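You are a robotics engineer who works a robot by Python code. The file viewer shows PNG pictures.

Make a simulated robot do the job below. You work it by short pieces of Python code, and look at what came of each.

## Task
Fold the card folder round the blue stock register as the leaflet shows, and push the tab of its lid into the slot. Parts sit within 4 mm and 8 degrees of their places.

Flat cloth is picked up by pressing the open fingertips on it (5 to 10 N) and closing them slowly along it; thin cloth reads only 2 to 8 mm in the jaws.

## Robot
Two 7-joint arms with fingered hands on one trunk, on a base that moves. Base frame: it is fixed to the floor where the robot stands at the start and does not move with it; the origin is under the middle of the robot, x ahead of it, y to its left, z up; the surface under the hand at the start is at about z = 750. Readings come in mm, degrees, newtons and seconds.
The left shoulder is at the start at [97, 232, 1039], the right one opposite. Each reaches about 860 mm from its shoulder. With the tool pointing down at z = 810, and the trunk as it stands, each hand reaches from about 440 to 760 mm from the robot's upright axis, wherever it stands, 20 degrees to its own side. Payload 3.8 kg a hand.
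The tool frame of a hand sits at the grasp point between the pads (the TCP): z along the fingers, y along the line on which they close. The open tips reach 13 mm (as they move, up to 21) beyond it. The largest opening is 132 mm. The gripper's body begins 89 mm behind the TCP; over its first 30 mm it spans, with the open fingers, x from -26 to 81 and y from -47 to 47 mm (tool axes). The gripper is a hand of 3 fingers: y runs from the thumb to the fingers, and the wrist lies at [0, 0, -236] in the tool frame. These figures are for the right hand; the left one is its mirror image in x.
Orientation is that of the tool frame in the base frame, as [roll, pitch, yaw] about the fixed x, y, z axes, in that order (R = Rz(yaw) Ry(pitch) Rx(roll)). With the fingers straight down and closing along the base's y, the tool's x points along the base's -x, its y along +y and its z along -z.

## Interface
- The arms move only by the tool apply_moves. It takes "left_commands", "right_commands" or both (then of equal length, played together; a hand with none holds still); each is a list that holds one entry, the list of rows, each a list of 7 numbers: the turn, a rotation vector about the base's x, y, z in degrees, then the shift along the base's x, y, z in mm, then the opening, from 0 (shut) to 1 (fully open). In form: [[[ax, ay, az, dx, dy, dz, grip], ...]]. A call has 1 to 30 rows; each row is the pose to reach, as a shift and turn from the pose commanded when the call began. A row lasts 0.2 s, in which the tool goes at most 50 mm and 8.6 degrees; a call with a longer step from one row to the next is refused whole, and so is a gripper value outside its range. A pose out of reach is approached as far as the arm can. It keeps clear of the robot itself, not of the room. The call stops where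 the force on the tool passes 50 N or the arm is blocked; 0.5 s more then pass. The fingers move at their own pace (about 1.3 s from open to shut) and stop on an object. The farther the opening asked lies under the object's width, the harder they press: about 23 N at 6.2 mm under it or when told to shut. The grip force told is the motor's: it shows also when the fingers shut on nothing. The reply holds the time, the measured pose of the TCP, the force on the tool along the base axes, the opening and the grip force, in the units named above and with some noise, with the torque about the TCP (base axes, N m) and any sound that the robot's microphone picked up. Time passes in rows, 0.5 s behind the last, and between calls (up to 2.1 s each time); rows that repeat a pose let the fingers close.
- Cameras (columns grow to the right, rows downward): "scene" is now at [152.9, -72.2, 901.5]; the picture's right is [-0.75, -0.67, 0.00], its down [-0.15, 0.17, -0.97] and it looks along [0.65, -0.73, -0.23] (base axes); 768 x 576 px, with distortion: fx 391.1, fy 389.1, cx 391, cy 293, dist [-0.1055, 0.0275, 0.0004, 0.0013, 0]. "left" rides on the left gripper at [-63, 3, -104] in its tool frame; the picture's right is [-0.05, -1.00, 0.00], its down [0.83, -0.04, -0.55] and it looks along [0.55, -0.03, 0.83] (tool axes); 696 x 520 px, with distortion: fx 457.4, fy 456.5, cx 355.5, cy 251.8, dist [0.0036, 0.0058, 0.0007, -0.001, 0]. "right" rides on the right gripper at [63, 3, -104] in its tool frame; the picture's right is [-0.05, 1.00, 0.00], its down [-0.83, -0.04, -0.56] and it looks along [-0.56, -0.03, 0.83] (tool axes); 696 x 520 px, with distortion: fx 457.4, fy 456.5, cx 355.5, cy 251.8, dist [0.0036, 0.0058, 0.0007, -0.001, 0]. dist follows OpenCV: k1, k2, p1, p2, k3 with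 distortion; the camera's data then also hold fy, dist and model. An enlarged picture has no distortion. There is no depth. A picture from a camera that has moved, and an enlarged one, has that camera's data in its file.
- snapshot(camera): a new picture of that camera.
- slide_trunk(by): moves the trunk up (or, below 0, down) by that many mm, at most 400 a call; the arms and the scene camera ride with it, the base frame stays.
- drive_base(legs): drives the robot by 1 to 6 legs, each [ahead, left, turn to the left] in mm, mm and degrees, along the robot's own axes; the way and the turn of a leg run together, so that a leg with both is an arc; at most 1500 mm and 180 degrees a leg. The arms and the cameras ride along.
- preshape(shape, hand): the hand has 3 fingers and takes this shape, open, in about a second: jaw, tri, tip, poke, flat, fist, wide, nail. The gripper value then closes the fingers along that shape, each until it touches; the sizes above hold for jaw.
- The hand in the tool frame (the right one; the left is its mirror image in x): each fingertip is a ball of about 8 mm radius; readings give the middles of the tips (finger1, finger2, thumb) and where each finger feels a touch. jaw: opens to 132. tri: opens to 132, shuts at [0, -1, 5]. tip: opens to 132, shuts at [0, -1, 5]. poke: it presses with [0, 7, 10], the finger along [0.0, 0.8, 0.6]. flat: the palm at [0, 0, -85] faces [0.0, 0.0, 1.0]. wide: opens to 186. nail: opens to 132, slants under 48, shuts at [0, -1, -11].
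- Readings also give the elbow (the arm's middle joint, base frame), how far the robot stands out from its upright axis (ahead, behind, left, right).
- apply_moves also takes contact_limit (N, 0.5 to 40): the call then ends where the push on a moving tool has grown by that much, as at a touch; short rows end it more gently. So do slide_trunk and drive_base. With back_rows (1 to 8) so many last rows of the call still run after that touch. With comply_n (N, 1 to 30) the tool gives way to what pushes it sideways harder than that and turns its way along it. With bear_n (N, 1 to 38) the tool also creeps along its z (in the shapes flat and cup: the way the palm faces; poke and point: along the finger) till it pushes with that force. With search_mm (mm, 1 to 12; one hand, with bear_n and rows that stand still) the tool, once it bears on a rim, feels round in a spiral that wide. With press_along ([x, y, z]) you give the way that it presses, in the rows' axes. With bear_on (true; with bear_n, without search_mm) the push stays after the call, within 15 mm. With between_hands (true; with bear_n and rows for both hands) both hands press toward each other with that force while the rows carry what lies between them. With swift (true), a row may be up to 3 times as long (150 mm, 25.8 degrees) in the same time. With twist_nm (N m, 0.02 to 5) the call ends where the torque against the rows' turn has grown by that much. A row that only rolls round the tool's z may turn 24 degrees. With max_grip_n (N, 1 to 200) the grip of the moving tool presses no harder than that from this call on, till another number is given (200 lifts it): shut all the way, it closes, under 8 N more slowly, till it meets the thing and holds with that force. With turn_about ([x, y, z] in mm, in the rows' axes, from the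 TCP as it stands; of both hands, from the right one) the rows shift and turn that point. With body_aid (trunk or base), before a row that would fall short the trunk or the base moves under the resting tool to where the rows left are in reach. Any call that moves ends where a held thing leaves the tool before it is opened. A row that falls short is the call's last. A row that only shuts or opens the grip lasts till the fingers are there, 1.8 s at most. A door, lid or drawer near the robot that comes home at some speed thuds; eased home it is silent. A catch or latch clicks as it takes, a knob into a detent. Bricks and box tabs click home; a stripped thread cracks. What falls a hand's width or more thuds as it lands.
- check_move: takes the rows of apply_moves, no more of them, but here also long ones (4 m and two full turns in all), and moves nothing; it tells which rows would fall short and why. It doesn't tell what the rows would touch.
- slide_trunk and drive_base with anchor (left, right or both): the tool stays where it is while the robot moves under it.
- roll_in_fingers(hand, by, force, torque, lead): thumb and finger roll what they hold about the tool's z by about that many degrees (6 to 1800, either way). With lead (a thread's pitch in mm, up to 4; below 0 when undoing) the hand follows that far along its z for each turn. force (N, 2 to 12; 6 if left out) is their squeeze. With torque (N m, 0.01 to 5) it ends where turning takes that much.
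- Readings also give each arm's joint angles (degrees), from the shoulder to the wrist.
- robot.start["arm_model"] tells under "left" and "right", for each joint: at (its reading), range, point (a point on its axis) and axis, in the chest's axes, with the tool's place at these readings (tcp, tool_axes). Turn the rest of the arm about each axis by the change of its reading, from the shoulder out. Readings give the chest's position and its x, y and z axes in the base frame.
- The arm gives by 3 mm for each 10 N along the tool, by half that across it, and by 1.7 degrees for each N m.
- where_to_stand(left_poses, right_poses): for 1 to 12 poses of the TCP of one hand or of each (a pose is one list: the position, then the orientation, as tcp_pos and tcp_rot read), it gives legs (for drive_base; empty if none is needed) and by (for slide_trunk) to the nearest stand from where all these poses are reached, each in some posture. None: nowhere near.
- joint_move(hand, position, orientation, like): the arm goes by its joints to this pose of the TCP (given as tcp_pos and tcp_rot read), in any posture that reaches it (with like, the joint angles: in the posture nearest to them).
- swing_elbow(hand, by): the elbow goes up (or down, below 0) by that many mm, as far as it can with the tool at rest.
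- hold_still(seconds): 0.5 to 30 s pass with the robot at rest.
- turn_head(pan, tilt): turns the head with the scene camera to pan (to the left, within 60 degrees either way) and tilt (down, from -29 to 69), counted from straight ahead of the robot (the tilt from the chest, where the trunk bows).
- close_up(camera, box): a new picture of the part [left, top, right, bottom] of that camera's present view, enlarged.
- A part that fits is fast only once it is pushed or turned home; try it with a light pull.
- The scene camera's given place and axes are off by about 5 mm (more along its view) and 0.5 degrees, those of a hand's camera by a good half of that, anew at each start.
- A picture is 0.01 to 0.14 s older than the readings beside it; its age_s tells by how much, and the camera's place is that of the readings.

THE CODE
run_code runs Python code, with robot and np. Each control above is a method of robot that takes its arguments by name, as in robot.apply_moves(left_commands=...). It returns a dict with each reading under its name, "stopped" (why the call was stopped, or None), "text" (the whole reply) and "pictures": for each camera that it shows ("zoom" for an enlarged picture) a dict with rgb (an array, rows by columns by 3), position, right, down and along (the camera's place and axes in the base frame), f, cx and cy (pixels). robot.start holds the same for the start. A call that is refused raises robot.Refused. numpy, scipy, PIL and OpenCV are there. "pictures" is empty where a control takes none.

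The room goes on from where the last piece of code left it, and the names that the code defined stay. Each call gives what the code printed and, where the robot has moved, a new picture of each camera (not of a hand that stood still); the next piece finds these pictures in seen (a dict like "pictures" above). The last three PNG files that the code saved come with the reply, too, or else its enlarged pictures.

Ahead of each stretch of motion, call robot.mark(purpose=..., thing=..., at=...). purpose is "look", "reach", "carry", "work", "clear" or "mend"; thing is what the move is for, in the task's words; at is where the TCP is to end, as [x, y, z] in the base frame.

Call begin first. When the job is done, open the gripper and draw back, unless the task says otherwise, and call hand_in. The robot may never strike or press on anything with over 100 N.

Request:
begin()

```text
The code runs in /workdir/runs/start0.
clock: 0.0
left_tcp_pos: [364.9, -72.8, 1059.2]
left_tcp_rot: [179.9, 0.1, -179.9]
left_contact_force: [0.5, 0.7, -0.2]
left_ft_torque: [-0.02, 0.01, -0.01]
left_opening: 131.9
left_grip_force: 0.1
left_shape: jaw
left_fingertips: [[-11.9, 73.9, 4.8], [11.9, 74.6, 5.1], [-0.3, -74.8, 4.1]]
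left_joint angles: [144.9, 31.5, -59.1, 90.1, -63.3, 109.0, 9.5]
left_elbow: [383.2, 205.3, 1187.0]
right_tcp_pos: [289.2, -406.1, 1009.6]
right_tcp_rot: [-179.9, 0.0, 179.9]
right_contact_force: [-0.2, 0.0, 0.8]
right_ft_torque: [0.02, -0.03, 0.0]
right_opening: 131.7
right_grip_force: 0.0
right_shape: jaw
right_fingertips: [[12.3, 74.9, 5.0], [-12.3, 73.4, 4.6], [-0.1, -75.0, 3.6]]
right_joint angles: [-40.4, 95.6, 108.3, 120.9, -58.3, 115.2, 129.8]
right_elbow: [70.8, -553.4, 1103.6]
trunk travel left (down, up): [-325.0, 157.0]
robot x, y, heading: [-2.8, 1.1, 0.0]
stands out: [452.0, 283.0, 295.0, 628.0]
chest position: [50.8, -0.0, 1025.6]
chest axes: [[0.8578, 0.0, -0.514], [0.0, 1.0, 0.0], [0.514, 0.0, 0.8578]]
head pan, tilt: [-48.3, 13.2]
at 0 s; pictures: scene, right, left
```

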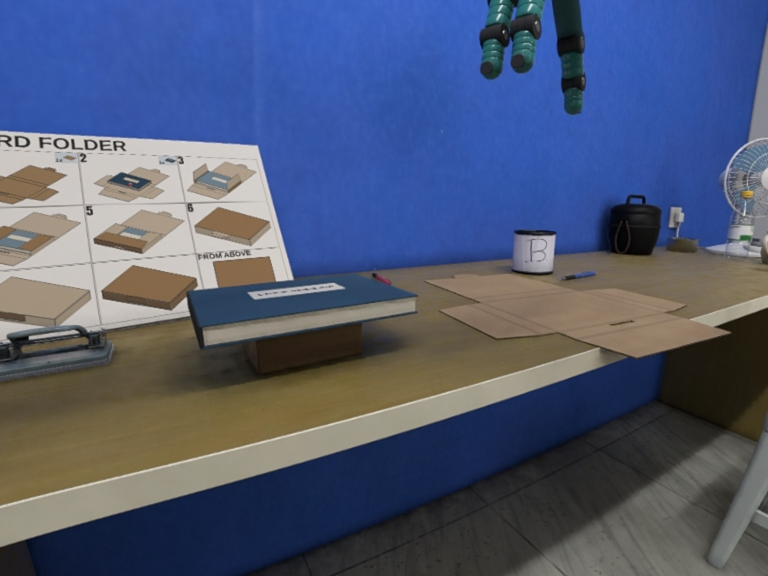

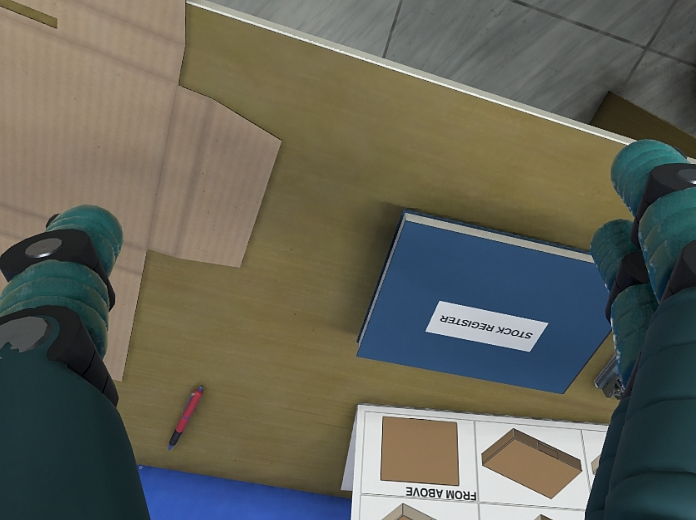

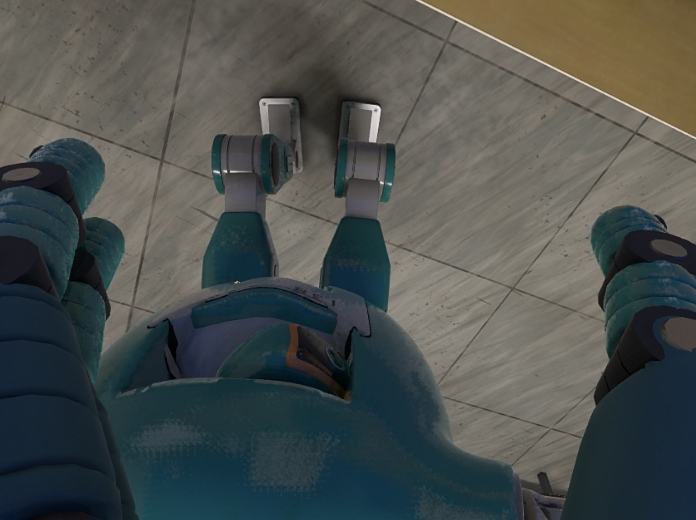

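```python
import pprint
print(robot.start.keys())
for k,v in robot.start['pictures'].items():
    print(k,{a:b for a,b in v.items() if a!='rgb'})
pprint.pprint(robot.start['arm_model'])
r=robot.close_up(camera='scene',box=[0,120,300,345])
print(r['text'])
```

```text
dict_keys(['stopped', 'text', 'clock', 'left_tcp_pos', 'left_tcp_rot', 'left_contact_force', 'left_ft_torque', 'left_opening', 'left_grip_force', 'left_shape', 'left_fingertips', 'left_joint angles', 'left_elbow', 'right_tcp_pos', 'right_tcp_rot', 'right_contact_force', 'right_ft_torque', 'right_opening', 'right_grip_force', 'right_shape', 'right_fingertips', 'right_joint angles', 'right_elbow', 'trunk travel left (down, up)', 'robot x, y, heading', 'stands out', 'chest position', 'chest axes', 'head pan, tilt', 'pictures', 'arm_model'])
scene {'position': array([152.9, -72.2, 901.5]), 'right': array([-0.7463, -0.6656,  0.    ]), 'down': array([-0.1521,  0.1705, -0.9736]), 'along': array([ 0.648 , -0.7266, -0.2285]), 'f': 391.1, 'cx': 391.0, 'cy': 293.0, 'fy': 389.1, 'dist': array([-0.1055,  0.0275,  0.0004,  0.0013,  0.    ]), 'model': 'radial', 'age_s': 0.082}
right {'position': array([ 226.2, -403.3, 1112.7]), 'right': array([0.0522, 0.9986, 0.    ]), 'down': array([ 0.8304, -0.0434,  0.5554]), 'along': array([ 0.5547, -0.029 , -0.8316]), 'f': 457.4, 'cx': 355.5, 'cy': 251.8, 'fy': 456.5, 'dist': array([ 0.0036,  0.0058,  0.0007, -0.001 ,  0.    ]), 'model': 'radial', 'age_s': 0.105}
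left {'position': array([ 428. ,  -69.5, 1164.8]), 'right': array([ 5.340e-02, -9.986e-01, -6.000e-04]), 'down': array([-0.8299, -0.0447,  0.5561]), 'along': array([-0.5553, -0.0292, -0.8311]), 'f': 457.4, 'cx': 355.5, 'cy': 251.8, 'fy': 456.5, 'dist': array([ 0.0036,  0.0058,  0.0007, -0.001 ,  0.    ]), 'model': 'radial', 'age_s': 0.094}
{'left': {'at': [144.87, 31.46, -59.06, 90.09, -63.26, 109.01, 9.45],
          'axis': [[0.0, -0.9553, -0.2955],
                   [-0.8178, -0.1701, 0.5497],
                   [-0.5577, -0.0013, -0.8301],
                   [0.7744, -0.3608, -0.5198],
                   [0.2997, 0.9327, -0.2008],
                   [0.846, -0.1625, 0.5078],
                   [-0.5145, 0.0007, 0.8575]],
          'point': [[20.0, 173.9, 0.0],
                    [31.7, 231.9, 35.4],
                    [85.7, 232.1, 115.7],
                    [202.7, 204.8, 309.0],
                    [190.6, 115.9, 352.7],
                    [130.0, -72.8, 393.3],
                    [158.3, -72.8, 346.2]],
          'range': [[-66.0, 170.0],
                    [-23.0, 147.0],
                    [-147.0, 147.0],
                    [2.0, 144.0],
                    [-164.0, 164.0],
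                    [-115.0, 115.0],
                    [-172.0, 172.0]],
          'slides': [False, False, False, False, False, False, False],
          'tcp': [251.6, -73.0, 190.7],
          'tool_axes': [[-0.8575, -0.0017, -0.5145],
                        [-0.0011, 1.0, -0.0015],
                        [0.5145, -0.0007, -0.8575]]},
 'right': {'at': [-40.35, 95.65, 108.3, 120.86, -58.35, 115.16, 129.79],
           'axis': [[0.0, -0.9553, 0.2955],
                    [-0.7621, 0.1913, 0.6186],
                    [-0.1295, -0.9811, 0.1439],
                    [-0.9228, 0.1724, 0.3447],
                    [0.378, 0.579, 0.7224],
                    [-0.5481, 0.7688, -0.3294],
                    [0.5146, -0.0005, -0.8574]],
           'point': [[20.0, -173.9, 0.0],
                     [6.8, -241.5, 4.6],
                     [-5.7, -336.4, 18.6],
                     [-24.2, -555.2, 78.5],
                     [14.0, -523.6, 165.0],
                     [90.5, -406.4, 311.2],
                     [118.8, -406.5, 264.0]],
           'range': [[-66.0, 170.0],
                     [-23.0, 147.0],
                     [-147.0, 147.0],
                     [2.0, 144.0],
                     [-164.0, 164.0],
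                     [-115.0, 115.0],
                     [-172.0, 172.0]],
           'slides': [False, False, False, False, False, False, False],
           'tcp': [212.1, -406.6, 108.6],
           'tool_axes': [[-0.8574, 0.0007, -0.5146],
                         [0.0008, 1.0, -0.0001],
                         [0.5146, -0.0005, -0.8574]]}}
2.24 times; it has an f, cx and cy of its own
at 0 s; pictures: 002_zoom.png
```

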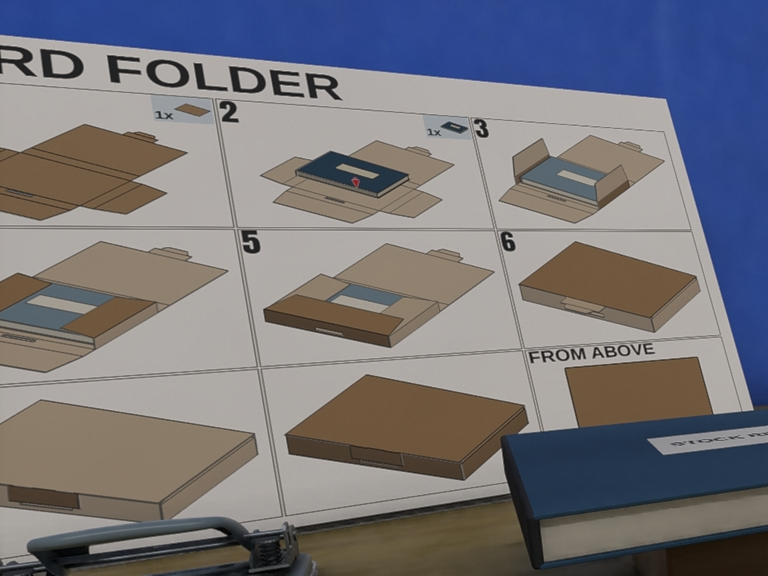

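```python
from PIL import Image
def save(r,name,key='zoom'):
    p=r['pictures'][key]; Image.fromarray(p['rgb']).save(name); return p
Z={}
Z['a']=save(robot.close_up(camera='scene',box=[80,150,200,240]),'a.png')
Z['b']=save(robot.close_up(camera='scene',box=[170,150,290,240]),'b.png')
Z['c']=save(robot.close_up(camera='scene',box=[80,200,290,320]),'c.png')
```

```text
at 0 s; pictures: a.png, b.png, c.png
```

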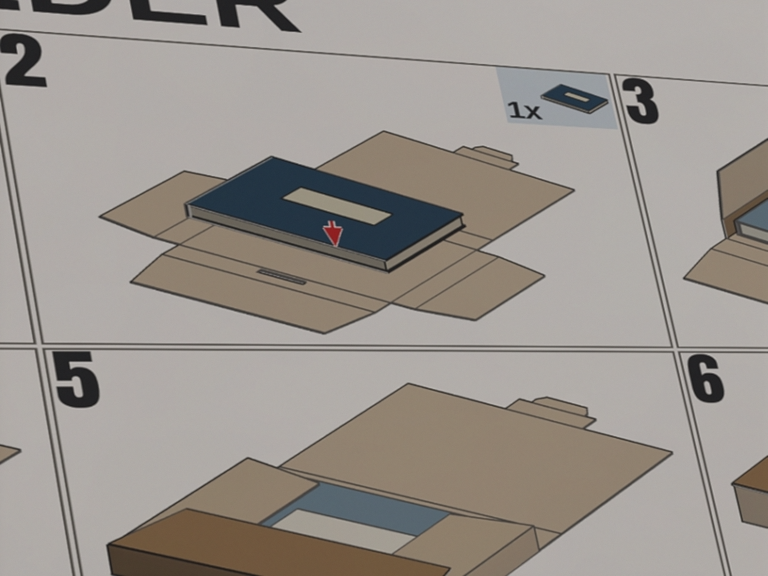

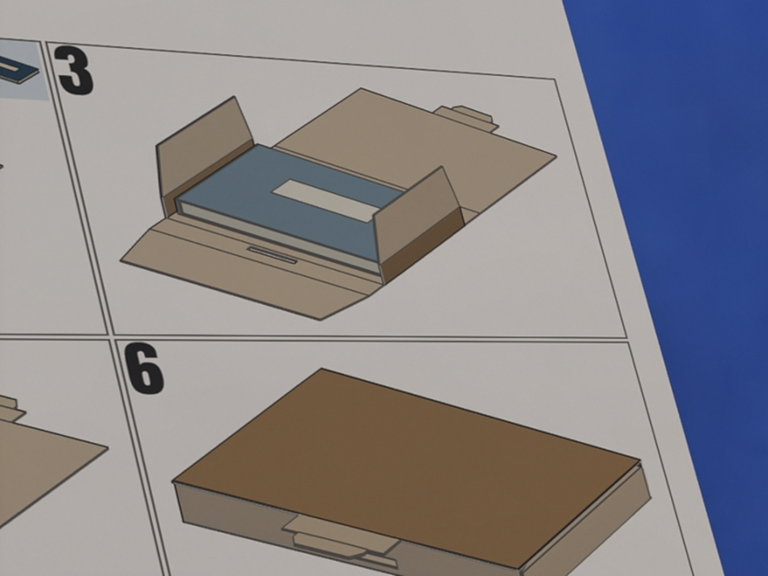

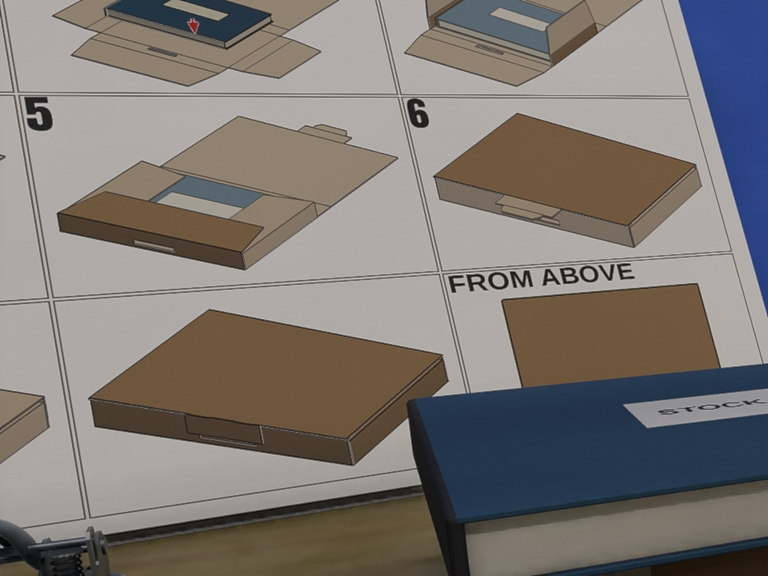

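```python
Z['d']=save(robot.close_up(camera='scene',box=[0,240,120,330]),'a.png')
Z['e']=save(robot.close_up(camera='scene',box=[410,230,750,400]),'b.png')
Z['f']=save(robot.close_up(camera='scene',box=[180,190,285,260]),'c.png')
```

```text
at 0 s; pictures: a.png, b.png, c.png
```

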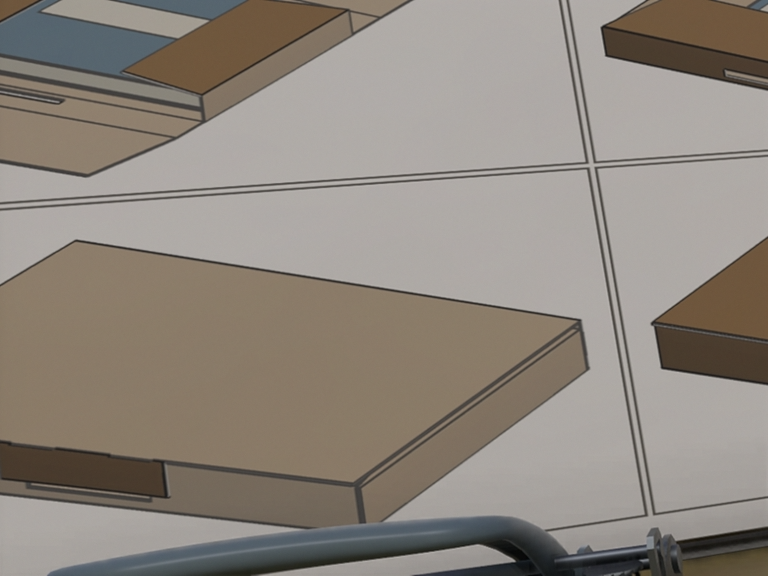

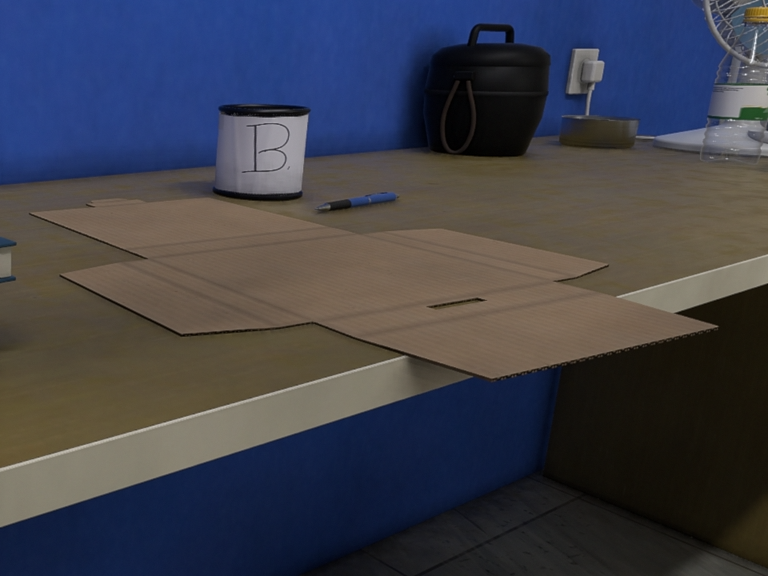

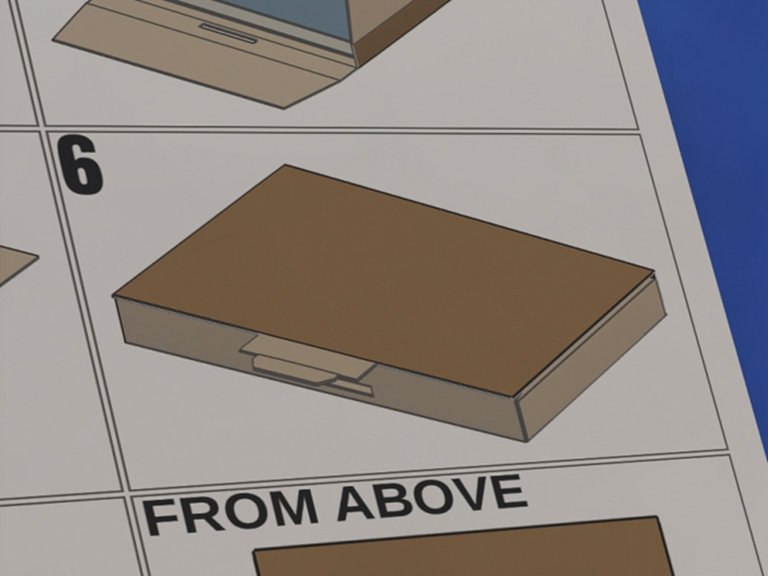

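```python
import cv2
S0=robot.start['pictures']
def ray(p,u,v):
    u=float(u);v=float(v)
    K=np.array([[p['f'],0,p['cx']],[0,p.get('fy',p['f']),p['cy']],[0,0,1]])
    d=p.get('dist',None)
    if d is not None:
        x,y=cv2.undistortPointsIter(np.array([[[u,v]]]),K,np.array(d,float),None,None,(3,100,1e-9))[0,0]
    else:
        x=(u-p['cx'])/p['f'];y=(v-p['cy'])/p.get('fy',p['f'])
    w=x*np.array(p['right'])+y*np.array(p['down'])+np.array(p['along'])
    return np.array(p['position'],float),w/np.linalg.norm(w)
def onz(p,u,v,z):
    o,w=ray(p,u,v); return o+w*(z-o[2])/w[2]
def proj(p,X):
    X=np.atleast_2d(np.array(X,float))-np.array(p['position'])
    c=np.stack([X@np.array(p['right']),X@np.array(p['down']),X@np.array(p['along'])],1)
    K=np.array([[p['f'],0,p['cx']],[0,p.get('fy',p['f']),p['cy']],[0,0,1]])
    d=p.get('dist',None); d=np.zeros(5) if d is None else np.array(d,float)
    return cv2.projectPoints(c,np.zeros(3),np.zeros(3),K,d)[0][:,0]
def tri(*obs):
    A=np.zeros((3,3));b=np.zeros(3);R=[]
    for p,u,v in obs:
        o,w=ray(p,u,v);M=np.eye(3)-np.outer(w,w);A+=M;b+=M@o;R.append((o,w))
    X=np.linalg.solve(A,b)
    return X.round(1),[round(float(np.linalg.norm(np.cross(X-o,w))),1) for o,w in R]
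np.set_printoptions(precision=1,suppress=True,linewidth=150)
Z['r1']=save(robot.close_up(camera='right',box=[0,0,340,255]),'a.png')
Z['r2']=save(robot.close_up(camera='right',box=[340,190,640,415]),'b.png')
Z['s1']=save(robot.close_up(camera='scene',box=[175,220,435,415]),'c.png')
print({a:b for a,b in Z['r1'].items() if a!='rgb'})
```

```text
{'position': array([ 226.2, -403.3, 1112.7]), 'right': array([0.1, 1. , 0. ]), 'down': array([ 0.8, -0. ,  0.6]), 'along': array([ 0.6, -0. , -0.8]), 'f': 926.2, 'cx': 721.0, 'cy': 510.6, 'age_s': 0.105}
at 0 s; pictures: a.png, b.png, c.png
```

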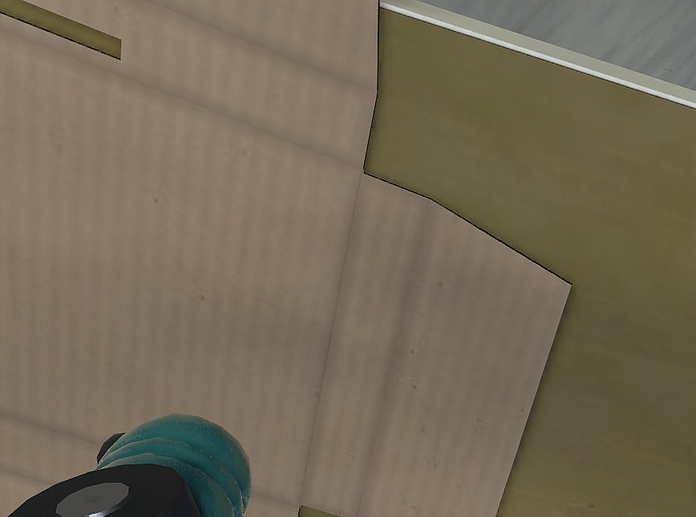

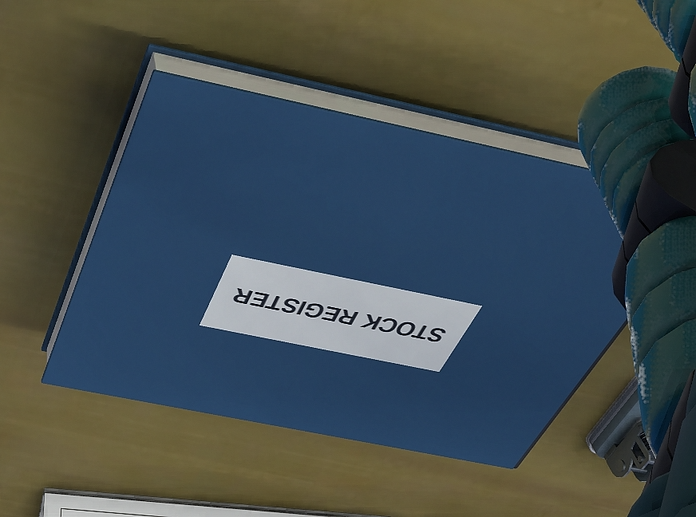

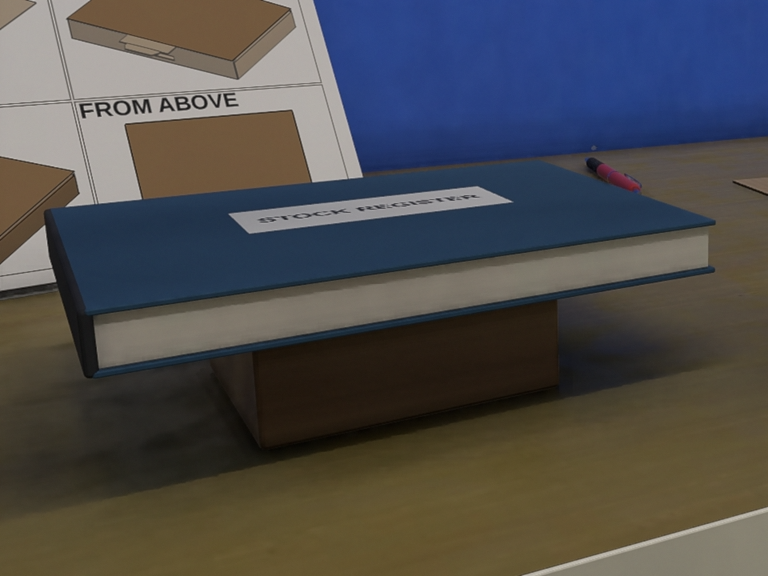

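```python
np.set_printoptions(precision=2,suppress=True,linewidth=150)
r1,r2,s1,e=Z['r1'],Z['r2'],Z['s1'],Z['e']
print('book near-right top',tri((r2,152,69),(s1,716,221)))
print('book near-right bot',tri((r2,149,45),(s1,715,271)))
print('book far-right top',tri((r2,41,382),(s1,545,160)))
print('book far-left top',tri((r2,517,468),(s1,50,210)))
print('label',tri((r2,232,254),(s1,513,202)),tri((r2,200,325),(s1,479,186)),tri((r2,440,372),(s1,228,213)),tri((r2,482,306),(s1,247,234)))
print('card',tri((r1,572,285),(e,181,334)),tri((r1,364,173),(e,314,323)),tri((S0['right'],241,267),(e,60,275)),tri((S0['right'],147,250),(e,147,259)),tri((S0['right'],122,381),(e,29,214)))
print('slot',tri((r1,121,39),(e,437,309)),tri((r1,121,59),(e,427,306)))
for nm,uv in dict(a=(181,334),b=(314,323),c=(60,275),d=(147,259),e=(29,214),f=(493,380),g=(719,327),h=(556,281),i=(609,265),j=(441,228),k=(365,234),l=(205,198),m=(86,205),n=(143,200),o=(427,306),p=(486,300)).items():
    print(nm,onz(e,*uv,753))
for uv in [(190,5),(400,68),(600,131)]:
    print('edge',onz(S0['right'],*uv,750))
for uv in [(0,506),(300,425),(600,348),(760,297)]:
    print('edge',onz(S0['scene'],*uv,750))
print('block',onz(s1,262,448,750),onz(s1,559,391,750))
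```

```text
book near-right top (array([ 394.8, -377.8,  810.8]), [5.5, 5.5])
book near-right bot (array([ 395.3, -377.4,  792.3]), [6.1, 6.1])
book far-right top (array([ 533.7, -422.7,  812.3]), [7.7, 7.7])
book far-left top (array([ 595.4, -224.1,  813.4]), [7.7, 7.7])
label (array([ 472.7, -349. ,  812.3]), [6.5, 6.5]) (array([ 506.4, -360. ,  812.8]), [7.0, 7.0]) (array([ 536.4, -265. ,  813.5]), [7.0, 7.0]) (array([ 502.9, -254.1,  812.8]), [6.6, 6.6])
card (array([ 351.1, -472.5,  747.2]), [5.1, 5.1]) (array([ 303.7, -545.9,  745. ]), [5.0, 5.0]) (array([ 475. , -531. ,  747.1]), [6.5, 6.5]) (array([ 453. , -617.3,  744.9]), [5.5, 5.5]) (array([ 632.6, -703. ,  744.5]), [7.1, 7.1])
slot (array([ 254.5, -619.4,  745.6]), [4.1, 4.1]) (array([ 260.7, -622.1,  745.6]), [4.2, 4.2])
a [ 337.63 -455.87  753.  ]
b [ 290.93 -521.3   753.  ]
c [ 452.23 -508.18  753.  ]
d [ 429.77 -584.99  753.  ]
e [ 591.81 -658.78  753.  ]
f [ 201.94 -494.49  753.  ]
g [ 123.52 -661.74  753.  ]
h [ 201.85 -712.19  753.  ]
i [ 179.4  -786.02  753.  ]
j [ 295.7  -843.26  753.  ]
k [ 336.81 -776.15  753.  ]
l [ 507.67 -842.95  753.  ]
m [ 576.99 -730.64  753.  ]
n [ 549.06 -791.14  753.  ]
o [ 251.73 -597.    753.  ]
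p [ 228.01 -633.85  753.  ]
edge [ 254.36 -520.51  750.  ]
edge [ 303.65 -373.81  750.  ]
edge [ 360.66 -211.94  750.  ]
edge [408.99 -50.26 750.  ]
edge [ 360.11 -208.96  750.  ]
edge [ 240.94 -509.29  750.  ]
edge [  79.48 -962.85  750.  ]
block [ 456.99 -233.67  750.  ] [ 420.64 -329.04  750.  ]
at 0 s; pictures: none, as the robot has not moved
```

```python
Z['g']=save(robot.close_up(camera='scene',box=[435,280,555,370]),'a.png')
Z['h']=save(robot.close_up(camera='scene',box=[415,240,535,330]),'b.png')
Z['i']=save(robot.close_up(camera='scene',box=[590,270,730,375]),'c.png')
print('stool foot',onz(S0['scene'],718,565,0))
print('desk side',onz(S0['scene'],660,401,0),onz(S0['scene'],760,440,0))
print('tin',onz(S0['scene'],533,274,750),'pen',onz(S0['scene'],562,279,753),onz(S0['scene'],595,274,753))
R=S0['right']
for nm,uv in dict(a=(572,285),b=(364,173),b2=(432,199),f2=(377,92),s1=(121,39),s2=(121,59)).items(): print(nm,onz(r1,*uv,753))
for nm,uv in dict(c=(241,267),d=(147,250),e=(122,381),pen1=(202,386),pen2=(169,449),lf=(357,404),lf2=(342,490),wall=(240,478)).items(): print(nm,onz(R,*uv,753))
```

```text
stool foot [   10.41 -1185.51    -0.  ]
desk side [  262.89 -2107.81     0.  ] [ -109.09 -1991.8      0.  ]
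tin [ 473.18 -895.61  750.  ] pen [ 400.42 -865.33  753.  ] [ 364.58 -975.2   753.  ]
a [ 354.19 -469.92  753.  ]
b [ 306.87 -541.78  753.  ]
b2 [ 317.69 -518.43  753.  ]
f2 [ 279.36 -529.65  753.  ]
s1 [ 257.85 -614.33  753.  ]
s2 [ 264.05 -616.93  753.  ]
c [ 478.01 -527.23  753.  ]
d [ 453.78 -611.63  753.  ]
e [ 632.34 -695.83  753.  ]
pen1 [ 646.15 -605.53  753.  ]
pen2 [ 766.89 -678.33  753.  ]
lf [ 688.68 -425.59  753.  ]
lf2 [ 879.5  -456.82  753.  ]
wall [ 840.46 -597.95  753.  ]
at 0 s; pictures: a.png, b.png, c.png
```

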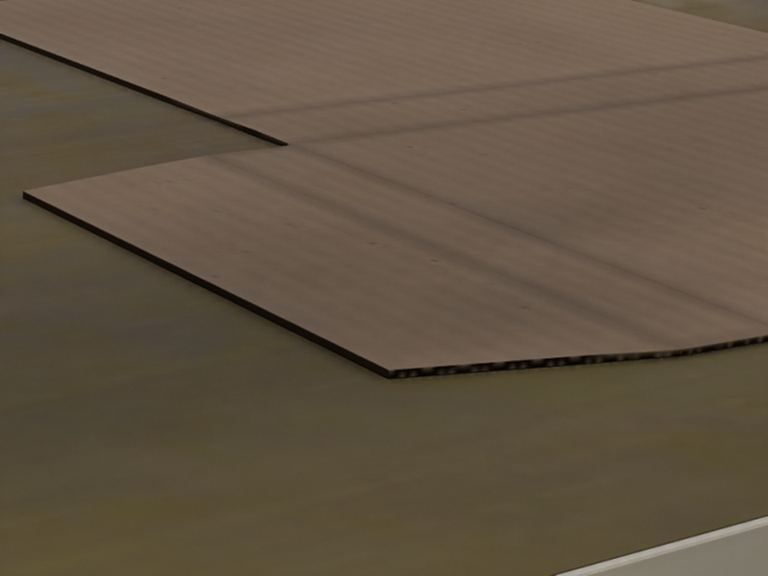

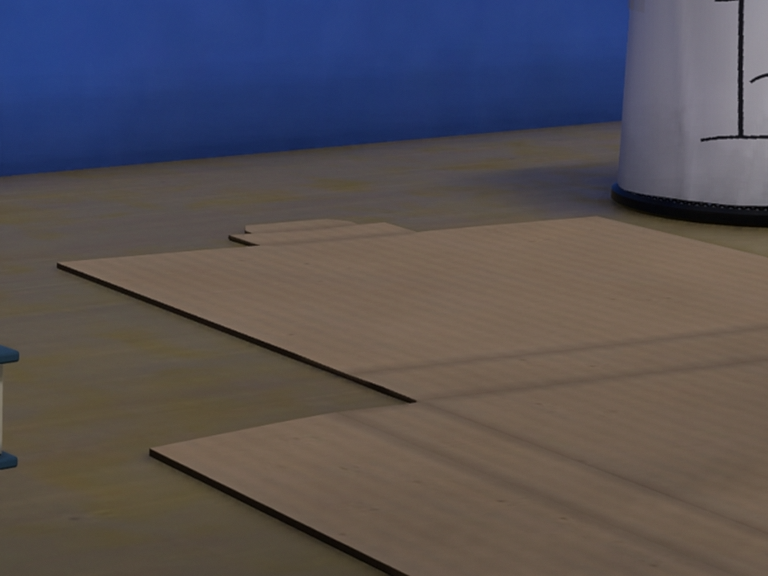

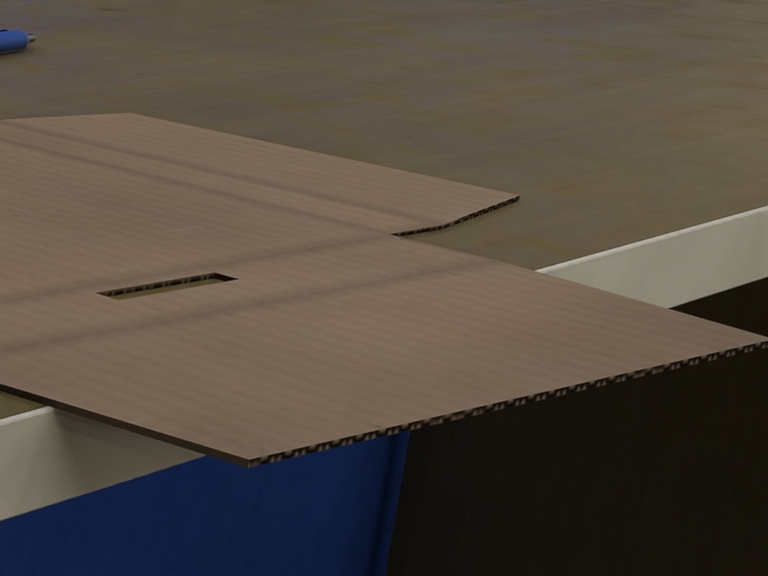

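```python
from scipy.spatial.transform import Rotation as Rot
from scipy.optimize import least_squares
AM=robot.start['arm_model']
def fk_chest(hand,q):
    m=AM[hand];R=np.eye(3);t=np.zeros(3);pts=[]
    for i in range(7):
        a=np.array(m['axis'][i]);a=a/np.linalg.norm(a);p=np.array(m['point'][i])
        pts.append(R@p+t)
        Ri=Rot.from_rotvec(a*np.radians(q[i]-m['at'][i])).as_matrix()
        t=R@(p-Ri@p)+t;R=R@Ri
    return R@np.array(m['tcp'])+t,R@np.array(m['tool_axes']).T,pts
def fk(hand,q,cp,ca):
    p,R,pts=fk_chest(hand,q);A=np.array(ca).T
    return A@p+cp,A@R,[A@x+cp for x in pts]
st=robot.start
print(fk('left',st['left_joint angles'],np.array(st['chest position']),st['chest axes'])[:2])
def ik(hand,p,R,q0,cp,ca,w=0.02):
    rg=np.array(AM[hand]['range']);mid=rg.mean(1);half=(rg[:,1]-rg[:,0])/2
    def f(q):
        pp,RR,_=fk(hand,q,cp,ca)
        return np.r_[pp-p,200*Rot.from_matrix(RR@R.T).as_rotvec(),w*(q-q0),2*((q-mid)/half)**6]
    s=least_squares(f,np.clip(q0,rg[:,0]+1,rg[:,1]-1),bounds=(rg[:,0],rg[:,1]))
    return s.x,np.linalg.norm(s.fun[:6]),fk(hand,s.x,cp,ca)[2][3]
def RPY(r): return Rot.from_euler('xyz',r,degrees=True).as_matrix()
def rpy(R): return Rot.from_matrix(R).as_euler('xyz',degrees=True)
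def Rax(ax,deg): return Rot.from_rotvec(np.radians(deg)*np.array(ax,float)/np.linalg.norm(ax)).as_matrix()
cp=np.array(st['chest position']);ca=st['chest axes']
for hand,sg in (('left',1),('right',-1)):
  for P in ([470,405*sg,802],[480,0,765],[480,200*sg,760],[700,120*sg,760],[380,0,765]):
    for yaw in (0,90,180,270):
        q,er,el=ik(hand,np.array(P,float),RPY([180,0,yaw]),np.array(st[hand+'_joint angles']),cp,ca)
        print(hand,P,yaw,q.round(0),round(er,1),el.round(0))
Z['fing']=save(robot.close_up(camera='scene',box=[460,0,620,120]),'a.png')
```

```text
(array([ 364.98,  -72.85, 1059.94]), array([[-1., -0.,  0.],
       [-0.,  1., -0.],
       [-0., -0., -1.]]))
left [470, 405, 802] 0 [111. 102. -87. 109. -80.  77. 121.] 0.0 [ 206.  531. 1099.]
left [470, 405, 802] 90 [ 107.  101.  -82.  109.  -80.   78. -149.] 0.0 [ 206.  532. 1096.]
left [470, 405, 802] 180 [109. 102. -84. 109. -80.  78. -59.] 0.0 [ 206.  532. 1097.]
left [470, 405, 802] 270 [110. 102. -85. 109. -80.  77.  31.] 0.0 [ 206.  532. 1098.]
left [480, 0, 765] 0 [ 149.   34. -124.   98.  -59.   50.  163.] 0.1 [ 387.  220. 1181.]
left [480, 0, 765] 90 [118.  41. -82.  99. -89.  83. -97.] 0.0 [ 417.  290. 1038.]
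left [480, 0, 765] 180 [118.  41. -82.  99. -89.  83.  -7.] 0.0 [ 417.  290. 1039.]
left [480, 0, 765] 270 [118.  41. -82.  99. -89.  82.  83.] 0.0 [ 417.  290. 1041.]
left [480, 200, 760] 0 [109.  73. -80. 115. -89.  80. 156.] 0.1 [ 334.  455. 1050.]
left [480, 200, 760] 90 [ 108.   73.  -79.  115.  -90.   80. -114.] 0.0 [ 334.  456. 1048.]
left [480, 200, 760] 180 [108.  73. -79. 115. -90.  80. -24.] 0.0 [ 334.  456. 1048.]
left [480, 200, 760] 270 [108.  73. -79. 115. -90.  80.  66.] 0.0 [ 334.  456. 1049.]
left [700, 120, 760] 0 [118.  29. -85.  31. -82.  84. 117.] 0.0 [ 422.  226. 1021.]
left [700, 120, 760] 90 [ 117.   29.  -81.   31.  -86.   85. -153.] 0.1 [ 422.  227. 1018.]
left [700, 120, 760] 180 [117.  29. -82.  31. -84.  85. -63.] 0.1 [ 422.  227. 1019.]
left [700, 120, 760] 270 [118.  29. -83.  31. -83.  85.  27.] 0.0 [ 422.  227. 1020.]
left [380, 0, 765] 0 [ 169.   20. -139.  117.  -38.   26.  162.] 0.1 [ 316.  137. 1259.]
left [380, 0, 765] 90 [118.  42. -82. 119. -91.  82. -77.] 0.0 [ 416.  294. 1041.]
left [380, 0, 765] 180 [118.  42. -82. 119. -91.  83.  13.] 0.0 [ 416.  295. 1039.]
left [380, 0, 765] 270 [117.  42. -81. 119. -92.  83. 103.] 0.0 [ 416.  295. 1036.]
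right [470, -405, 802] 0 [-43. 120.  65. 100. 105. -73. 118.] 0.0 [ 204. -516. 1118.]
right [470, -405, 802] 90 [ -2. 147.  -5. 100. -26.  46. 172.] 23.5 [ 237. -421. 1226.]
right [470, -405, 802] 180 [-44. 120.  65. 100. -75.  73. 118.] 0.0 [ 204. -516. 1117.]
right [470, -405, 802] 270 [-44. 120.  66. 100. -75.  73.  28.] 0.0 [ 204. -517. 1117.]
right [480, 0, 765] 0 [-61. 147.  90. 117.  90. -54. 166.] 110.4 [ 319. -426. 1079.]
right [480, 0, 765] 90 [-35. 147.  43. 118.  -8.   9. 172.] 171.2 [ 302. -416. 1150.]
right [480, 0, 765] 180 [-61. 147.  90. 117. -90.  54. 166.] 110.5 [ 319. -426. 1079.]
right [480, 0, 765] 270 [-61. 147.  90. 117. -90.  54.  76.] 110.5 [ 319. -426. 1079.]
right [480, -200, 760] 0 [-51. 146.  74. 105. 101. -67. 149.] 0.1 [ 314. -423. 1108.]
right [480, -200, 760] 90 [-18. 147.  18. 110. -17.  28. 172.] 94.1 [ 274. -416. 1193.]
right [480, -200, 760] 180 [-52. 146.  76. 105. -80.  68. 150.] 0.1 [ 314. -425. 1103.]
right [480, -200, 760] 270 [-53. 146.  76. 105. -80.  68.  60.] 0.1 [ 314. -425. 1102.]
right [700, -120, 760] 0 [-65. 147.  90.  88.  94. -50. 136.] 134.7 [ 318. -429. 1066.]
right [700, -120, 760] 90 [-54. 147.  64.  79. -33.  34. 172.] 169.3 [ 317. -425. 1091.]
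right [700, -120, 760] 180 [-65. 147.  90.  88. -86.  50. 136.] 134.7 [ 318. -429. 1066.]
right [700, -120, 760] 270 [-65. 147.  90.  88. -86.  50.  46.] 134.7 [ 318. -429. 1066.]
right [380, 0, 765] 0 [-60. 147.  90. 127.  93. -56. 172.] 94.1 [ 319. -425. 1082.]
right [380, 0, 765] 90 [-60. 147.  90. 129.  88. -57.  89.] 93.0 [ 319. -425. 1082.]
right [380, 0, 765] 180 [-60. 147.  90. 127. -87.  56. 172.] 94.1 [ 319. -425. 1082.]
right [380, 0, 765] 270 [-60. 147.  90. 129. -92.  57.  89.] 93.0 [ 319. -425. 1082.]
at 0 s; pictures: a.png
```

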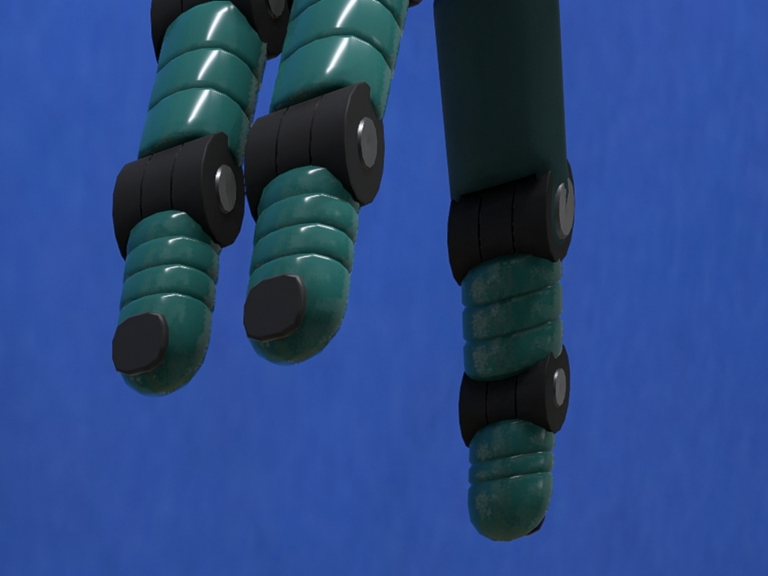

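```python
robot.mark(purpose='look',thing='way to the card folder',at=[289,-406,1010])
r=robot.turn_head(pan=-60,tilt=22)
print(r['text'])
for uv in [(690,300),(690,200),(560,300),(520,450)]: print(onz(S0['left'],*uv,0))
```

```text
clock: 1.1
left_tcp_pos: [364.9, -72.8, 1059.1]
left_tcp_rot: [179.9, 0.1, -179.9]
left_contact_force: [-1.0, 1.1, -0.3]
left_ft_torque: [0.01, -0.02, 0.01]
left_opening: 131.9
left_grip_force: 0.2
left_shape: jaw
left_fingertips: [[-11.9, 73.9, 4.8], [11.9, 74.6, 5.1], [-0.3, -74.8, 4.1]]
left_joint angles: [144.9, 31.5, -59.1, 90.1, -63.3, 109.0, 9.5]
left_elbow: [383.2, 205.3, 1187.0]
right_tcp_pos: [289.2, -406.1, 1009.6]
right_tcp_rot: [-179.9, 0.0, 179.9]
right_contact_force: [-0.5, -0.4, -0.3]
right_ft_torque: [-0.04, -0.01, -0.01]
right_opening: 131.7
right_grip_force: 0.0
right_shape: jaw
right_fingertips: [[12.3, 74.9, 5.0], [-12.3, 73.4, 4.6], [-0.1, -75.0, 3.6]]
right_joint angles: [-40.4, 95.7, 108.3, 120.9, -58.3, 115.2, 129.8]
right_elbow: [70.8, -553.4, 1103.6]
trunk travel left (down, up): [-325.0, 157.0]
robot x, y, heading: [-2.8, 1.1, 0.0]
stands out: [452.0, 283.0, 295.0, 628.0]
chest position: [50.8, -0.0, 1025.6]
chest axes: [[0.8578, 0.0, -0.5141], [0.0, 1.0, 0.0], [0.5141, 0.0, 0.8578]]
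head pan, tilt: [-40.1, 22.0]
cut short: leg 1
[ -481.06 -1218.97     0.  ]
[ -121.39 -1050.37     0.  ]
[-504.89 -793.73    0.  ]
[-1339.11  -873.37     0.  ]
at 1 s; pictures: scene
```

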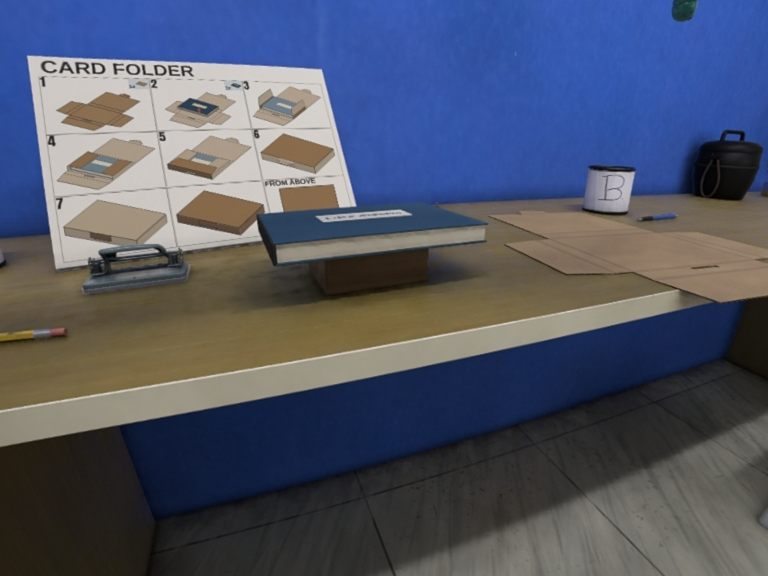

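```python
S1=seen['scene']
print({a:b for a,b in S1.items() if a!='rgb'})
Z['l1']=save(robot.close_up(camera='scene',box=[35,72,165,170]),'a.png')
Z['l4']=save(robot.close_up(camera='scene',box=[45,128,175,226]),'b.png')
Z['l7']=save(robot.close_up(camera='scene',box=[55,170,275,260]),'c.png')
```

```text
{'position': array([162. , -61.8, 886.7]), 'right': array([-0.64, -0.77,  0.  ]), 'down': array([-0.29,  0.24, -0.93]), 'along': array([ 0.71, -0.6 , -0.37]), 'f': 391.1, 'cx': 391.0, 'cy': 293.0, 'fy': 389.1, 'dist': array([-0.11,  0.03,  0.  ,  0.  ,  0.  ]), 'model': 'radial', 'age_s': 0.081}
at 1 s; pictures: a.png, b.png, c.png
```

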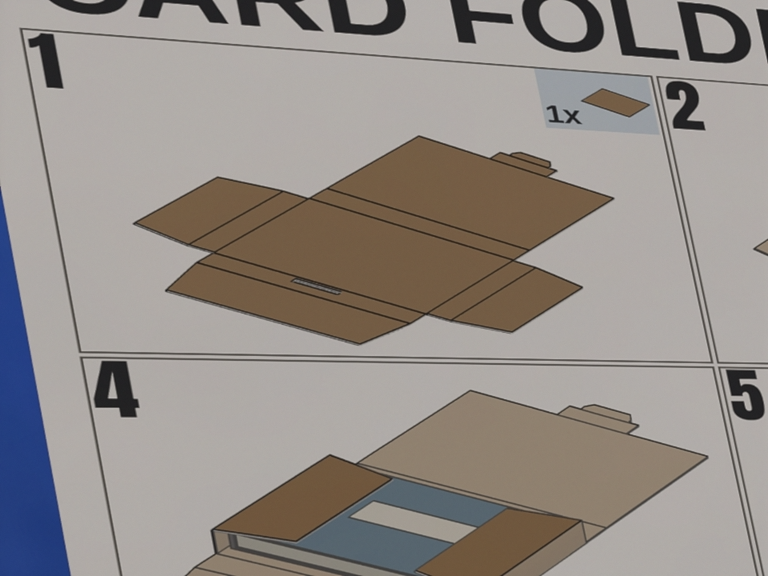

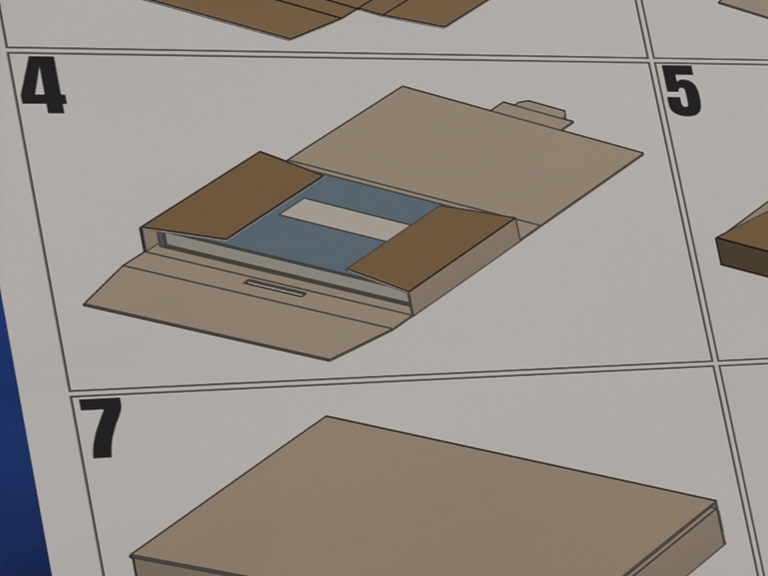

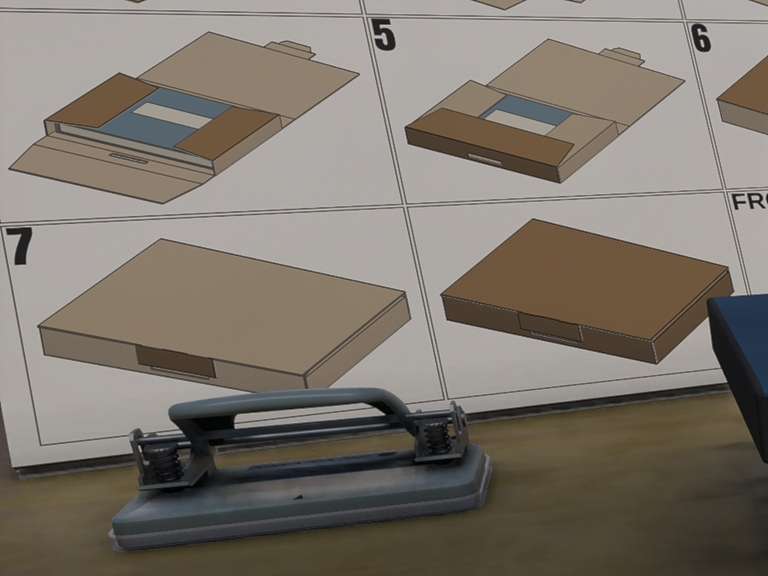

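```python
def show(r,hands=('left','right')):
    print('stopped:',r['stopped'],'| t',r['clock'])
    for h in hands:
        print(h,'pos',r[h+'_tcp_pos'],'rot',r[h+'_tcp_rot'],'F',r[h+'_contact_force'],'T',r[h+'_ft_torque'],'open',r[h+'_opening'],'gf',r[h+'_grip_force'],r[h+'_shape'])
        print('   tips',r[h+'_fingertips'],'q',r[h+'_joint angles'],'elbow',r[h+'_elbow'])
    keys=('clock','left_','right_','trunk travel','robot x','stands out','chest ','head pan')
    std=('tcp_pos','tcp_rot','contact_force','ft_torque','opening','grip_force','shape','fingertips','joint angles','elbow')
    for l in r['text'].split('\n'):
        if l.startswith(('clock','trunk travel','robot x','stands out','chest ','head pan')): continue
        if any(l.startswith(h+'_'+s+':') for h in('left','right') for s in std): continue
        print('  >',l)
robot.mark(purpose='reach',thing='blue stock register and card folder',at=[197,-692,1059])
r=robot.drive_base(legs=[[8,-485,-25.4]])
show(r);print(r['robot x, y, heading'],r['chest position'],r['chest axes'])
robot.mark(purpose='look',thing='card folder',at=list(r['left_tcp_pos']))
r=robot.turn_head(pan=8,tilt=22);print(r['head pan, tilt'])
LAST=r
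```

```text
stopped: None | t 5.8
left pos [203.3, -688.8, 1059.6] rot [180.0, 0.1, 155.2] F [0.0, 0.5, 0.0] T [0.02, 0.01, 0.02] open 131.9 gf 0.1 jaw
   tips [[-11.9, 73.9, 4.8], [11.9, 74.6, 5.1], [-0.3, -74.8, 4.1]] q [144.9, 31.4, -59.1, 90.1, -63.3, 109.0, 9.5] elbow [338.6, -444.4, 1188.2]
right pos [-5.1, -961.1, 1008.7] rot [-180.0, 0.0, 155.2] F [-0.1, 0.2, -0.3] T [0.01, 0.02, -0.02] open 131.7 gf 0.1 jaw
   tips [[12.3, 74.9, 5.0], [-12.3, 73.4, 4.6], [-0.1, -75.0, 3.6]] q [-40.3, 95.6, 108.3, 120.9, -58.3, 115.2, 129.8] elbow [-265.0, -1002.0, 1104.9]
[-94.7, -473.2, -25.0] [-48.9, -491.3, 1024.7] [[0.7784, -0.3604, -0.514], [0.4205, 0.9073, 0.0007], [0.4661, -0.2167, 0.8578]]
[8.0, 22.0]
at 7 s; pictures: scene, right, left
```

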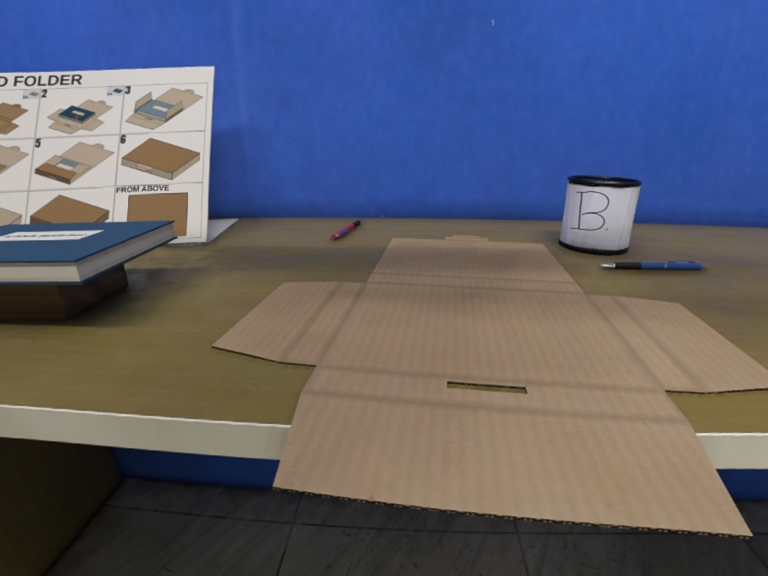

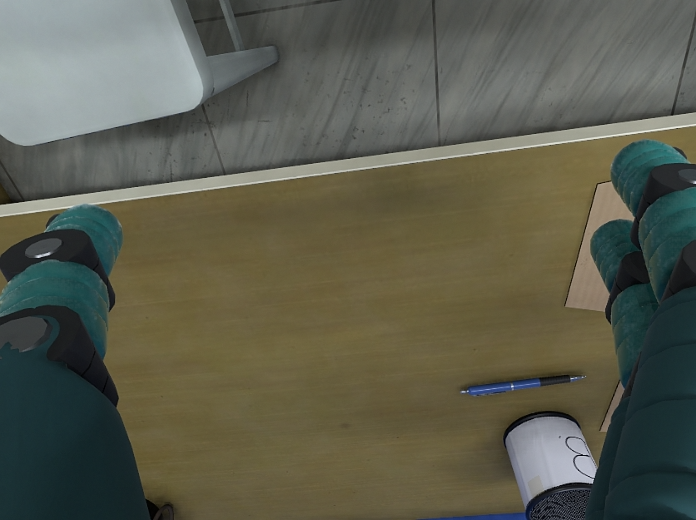

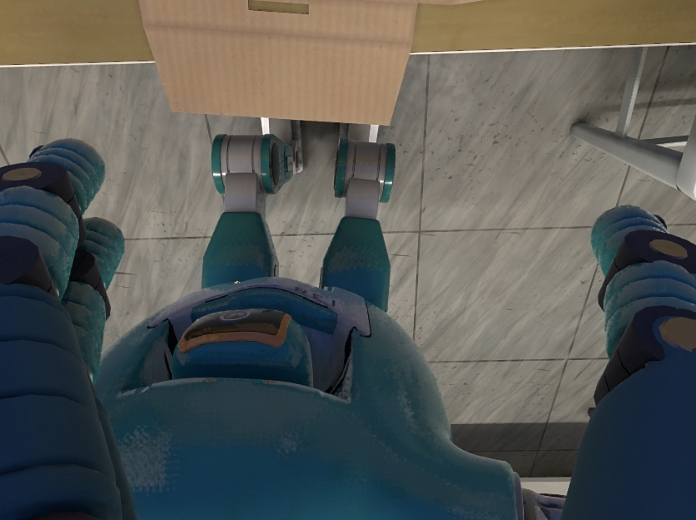

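```python
S2=dict(seen)
Z['s2a']=save(robot.close_up(camera='scene',box=[200,230,480,440]),'a.png')
Z['s2b']=save(robot.close_up(camera='scene',box=[488,230,768,440]),'b.png')
Z['s2c']=save(robot.close_up(camera='scene',box=[375,200,565,300]),'c.png')
```

```text
at 7 s; pictures: a.png, b.png, c.png
```

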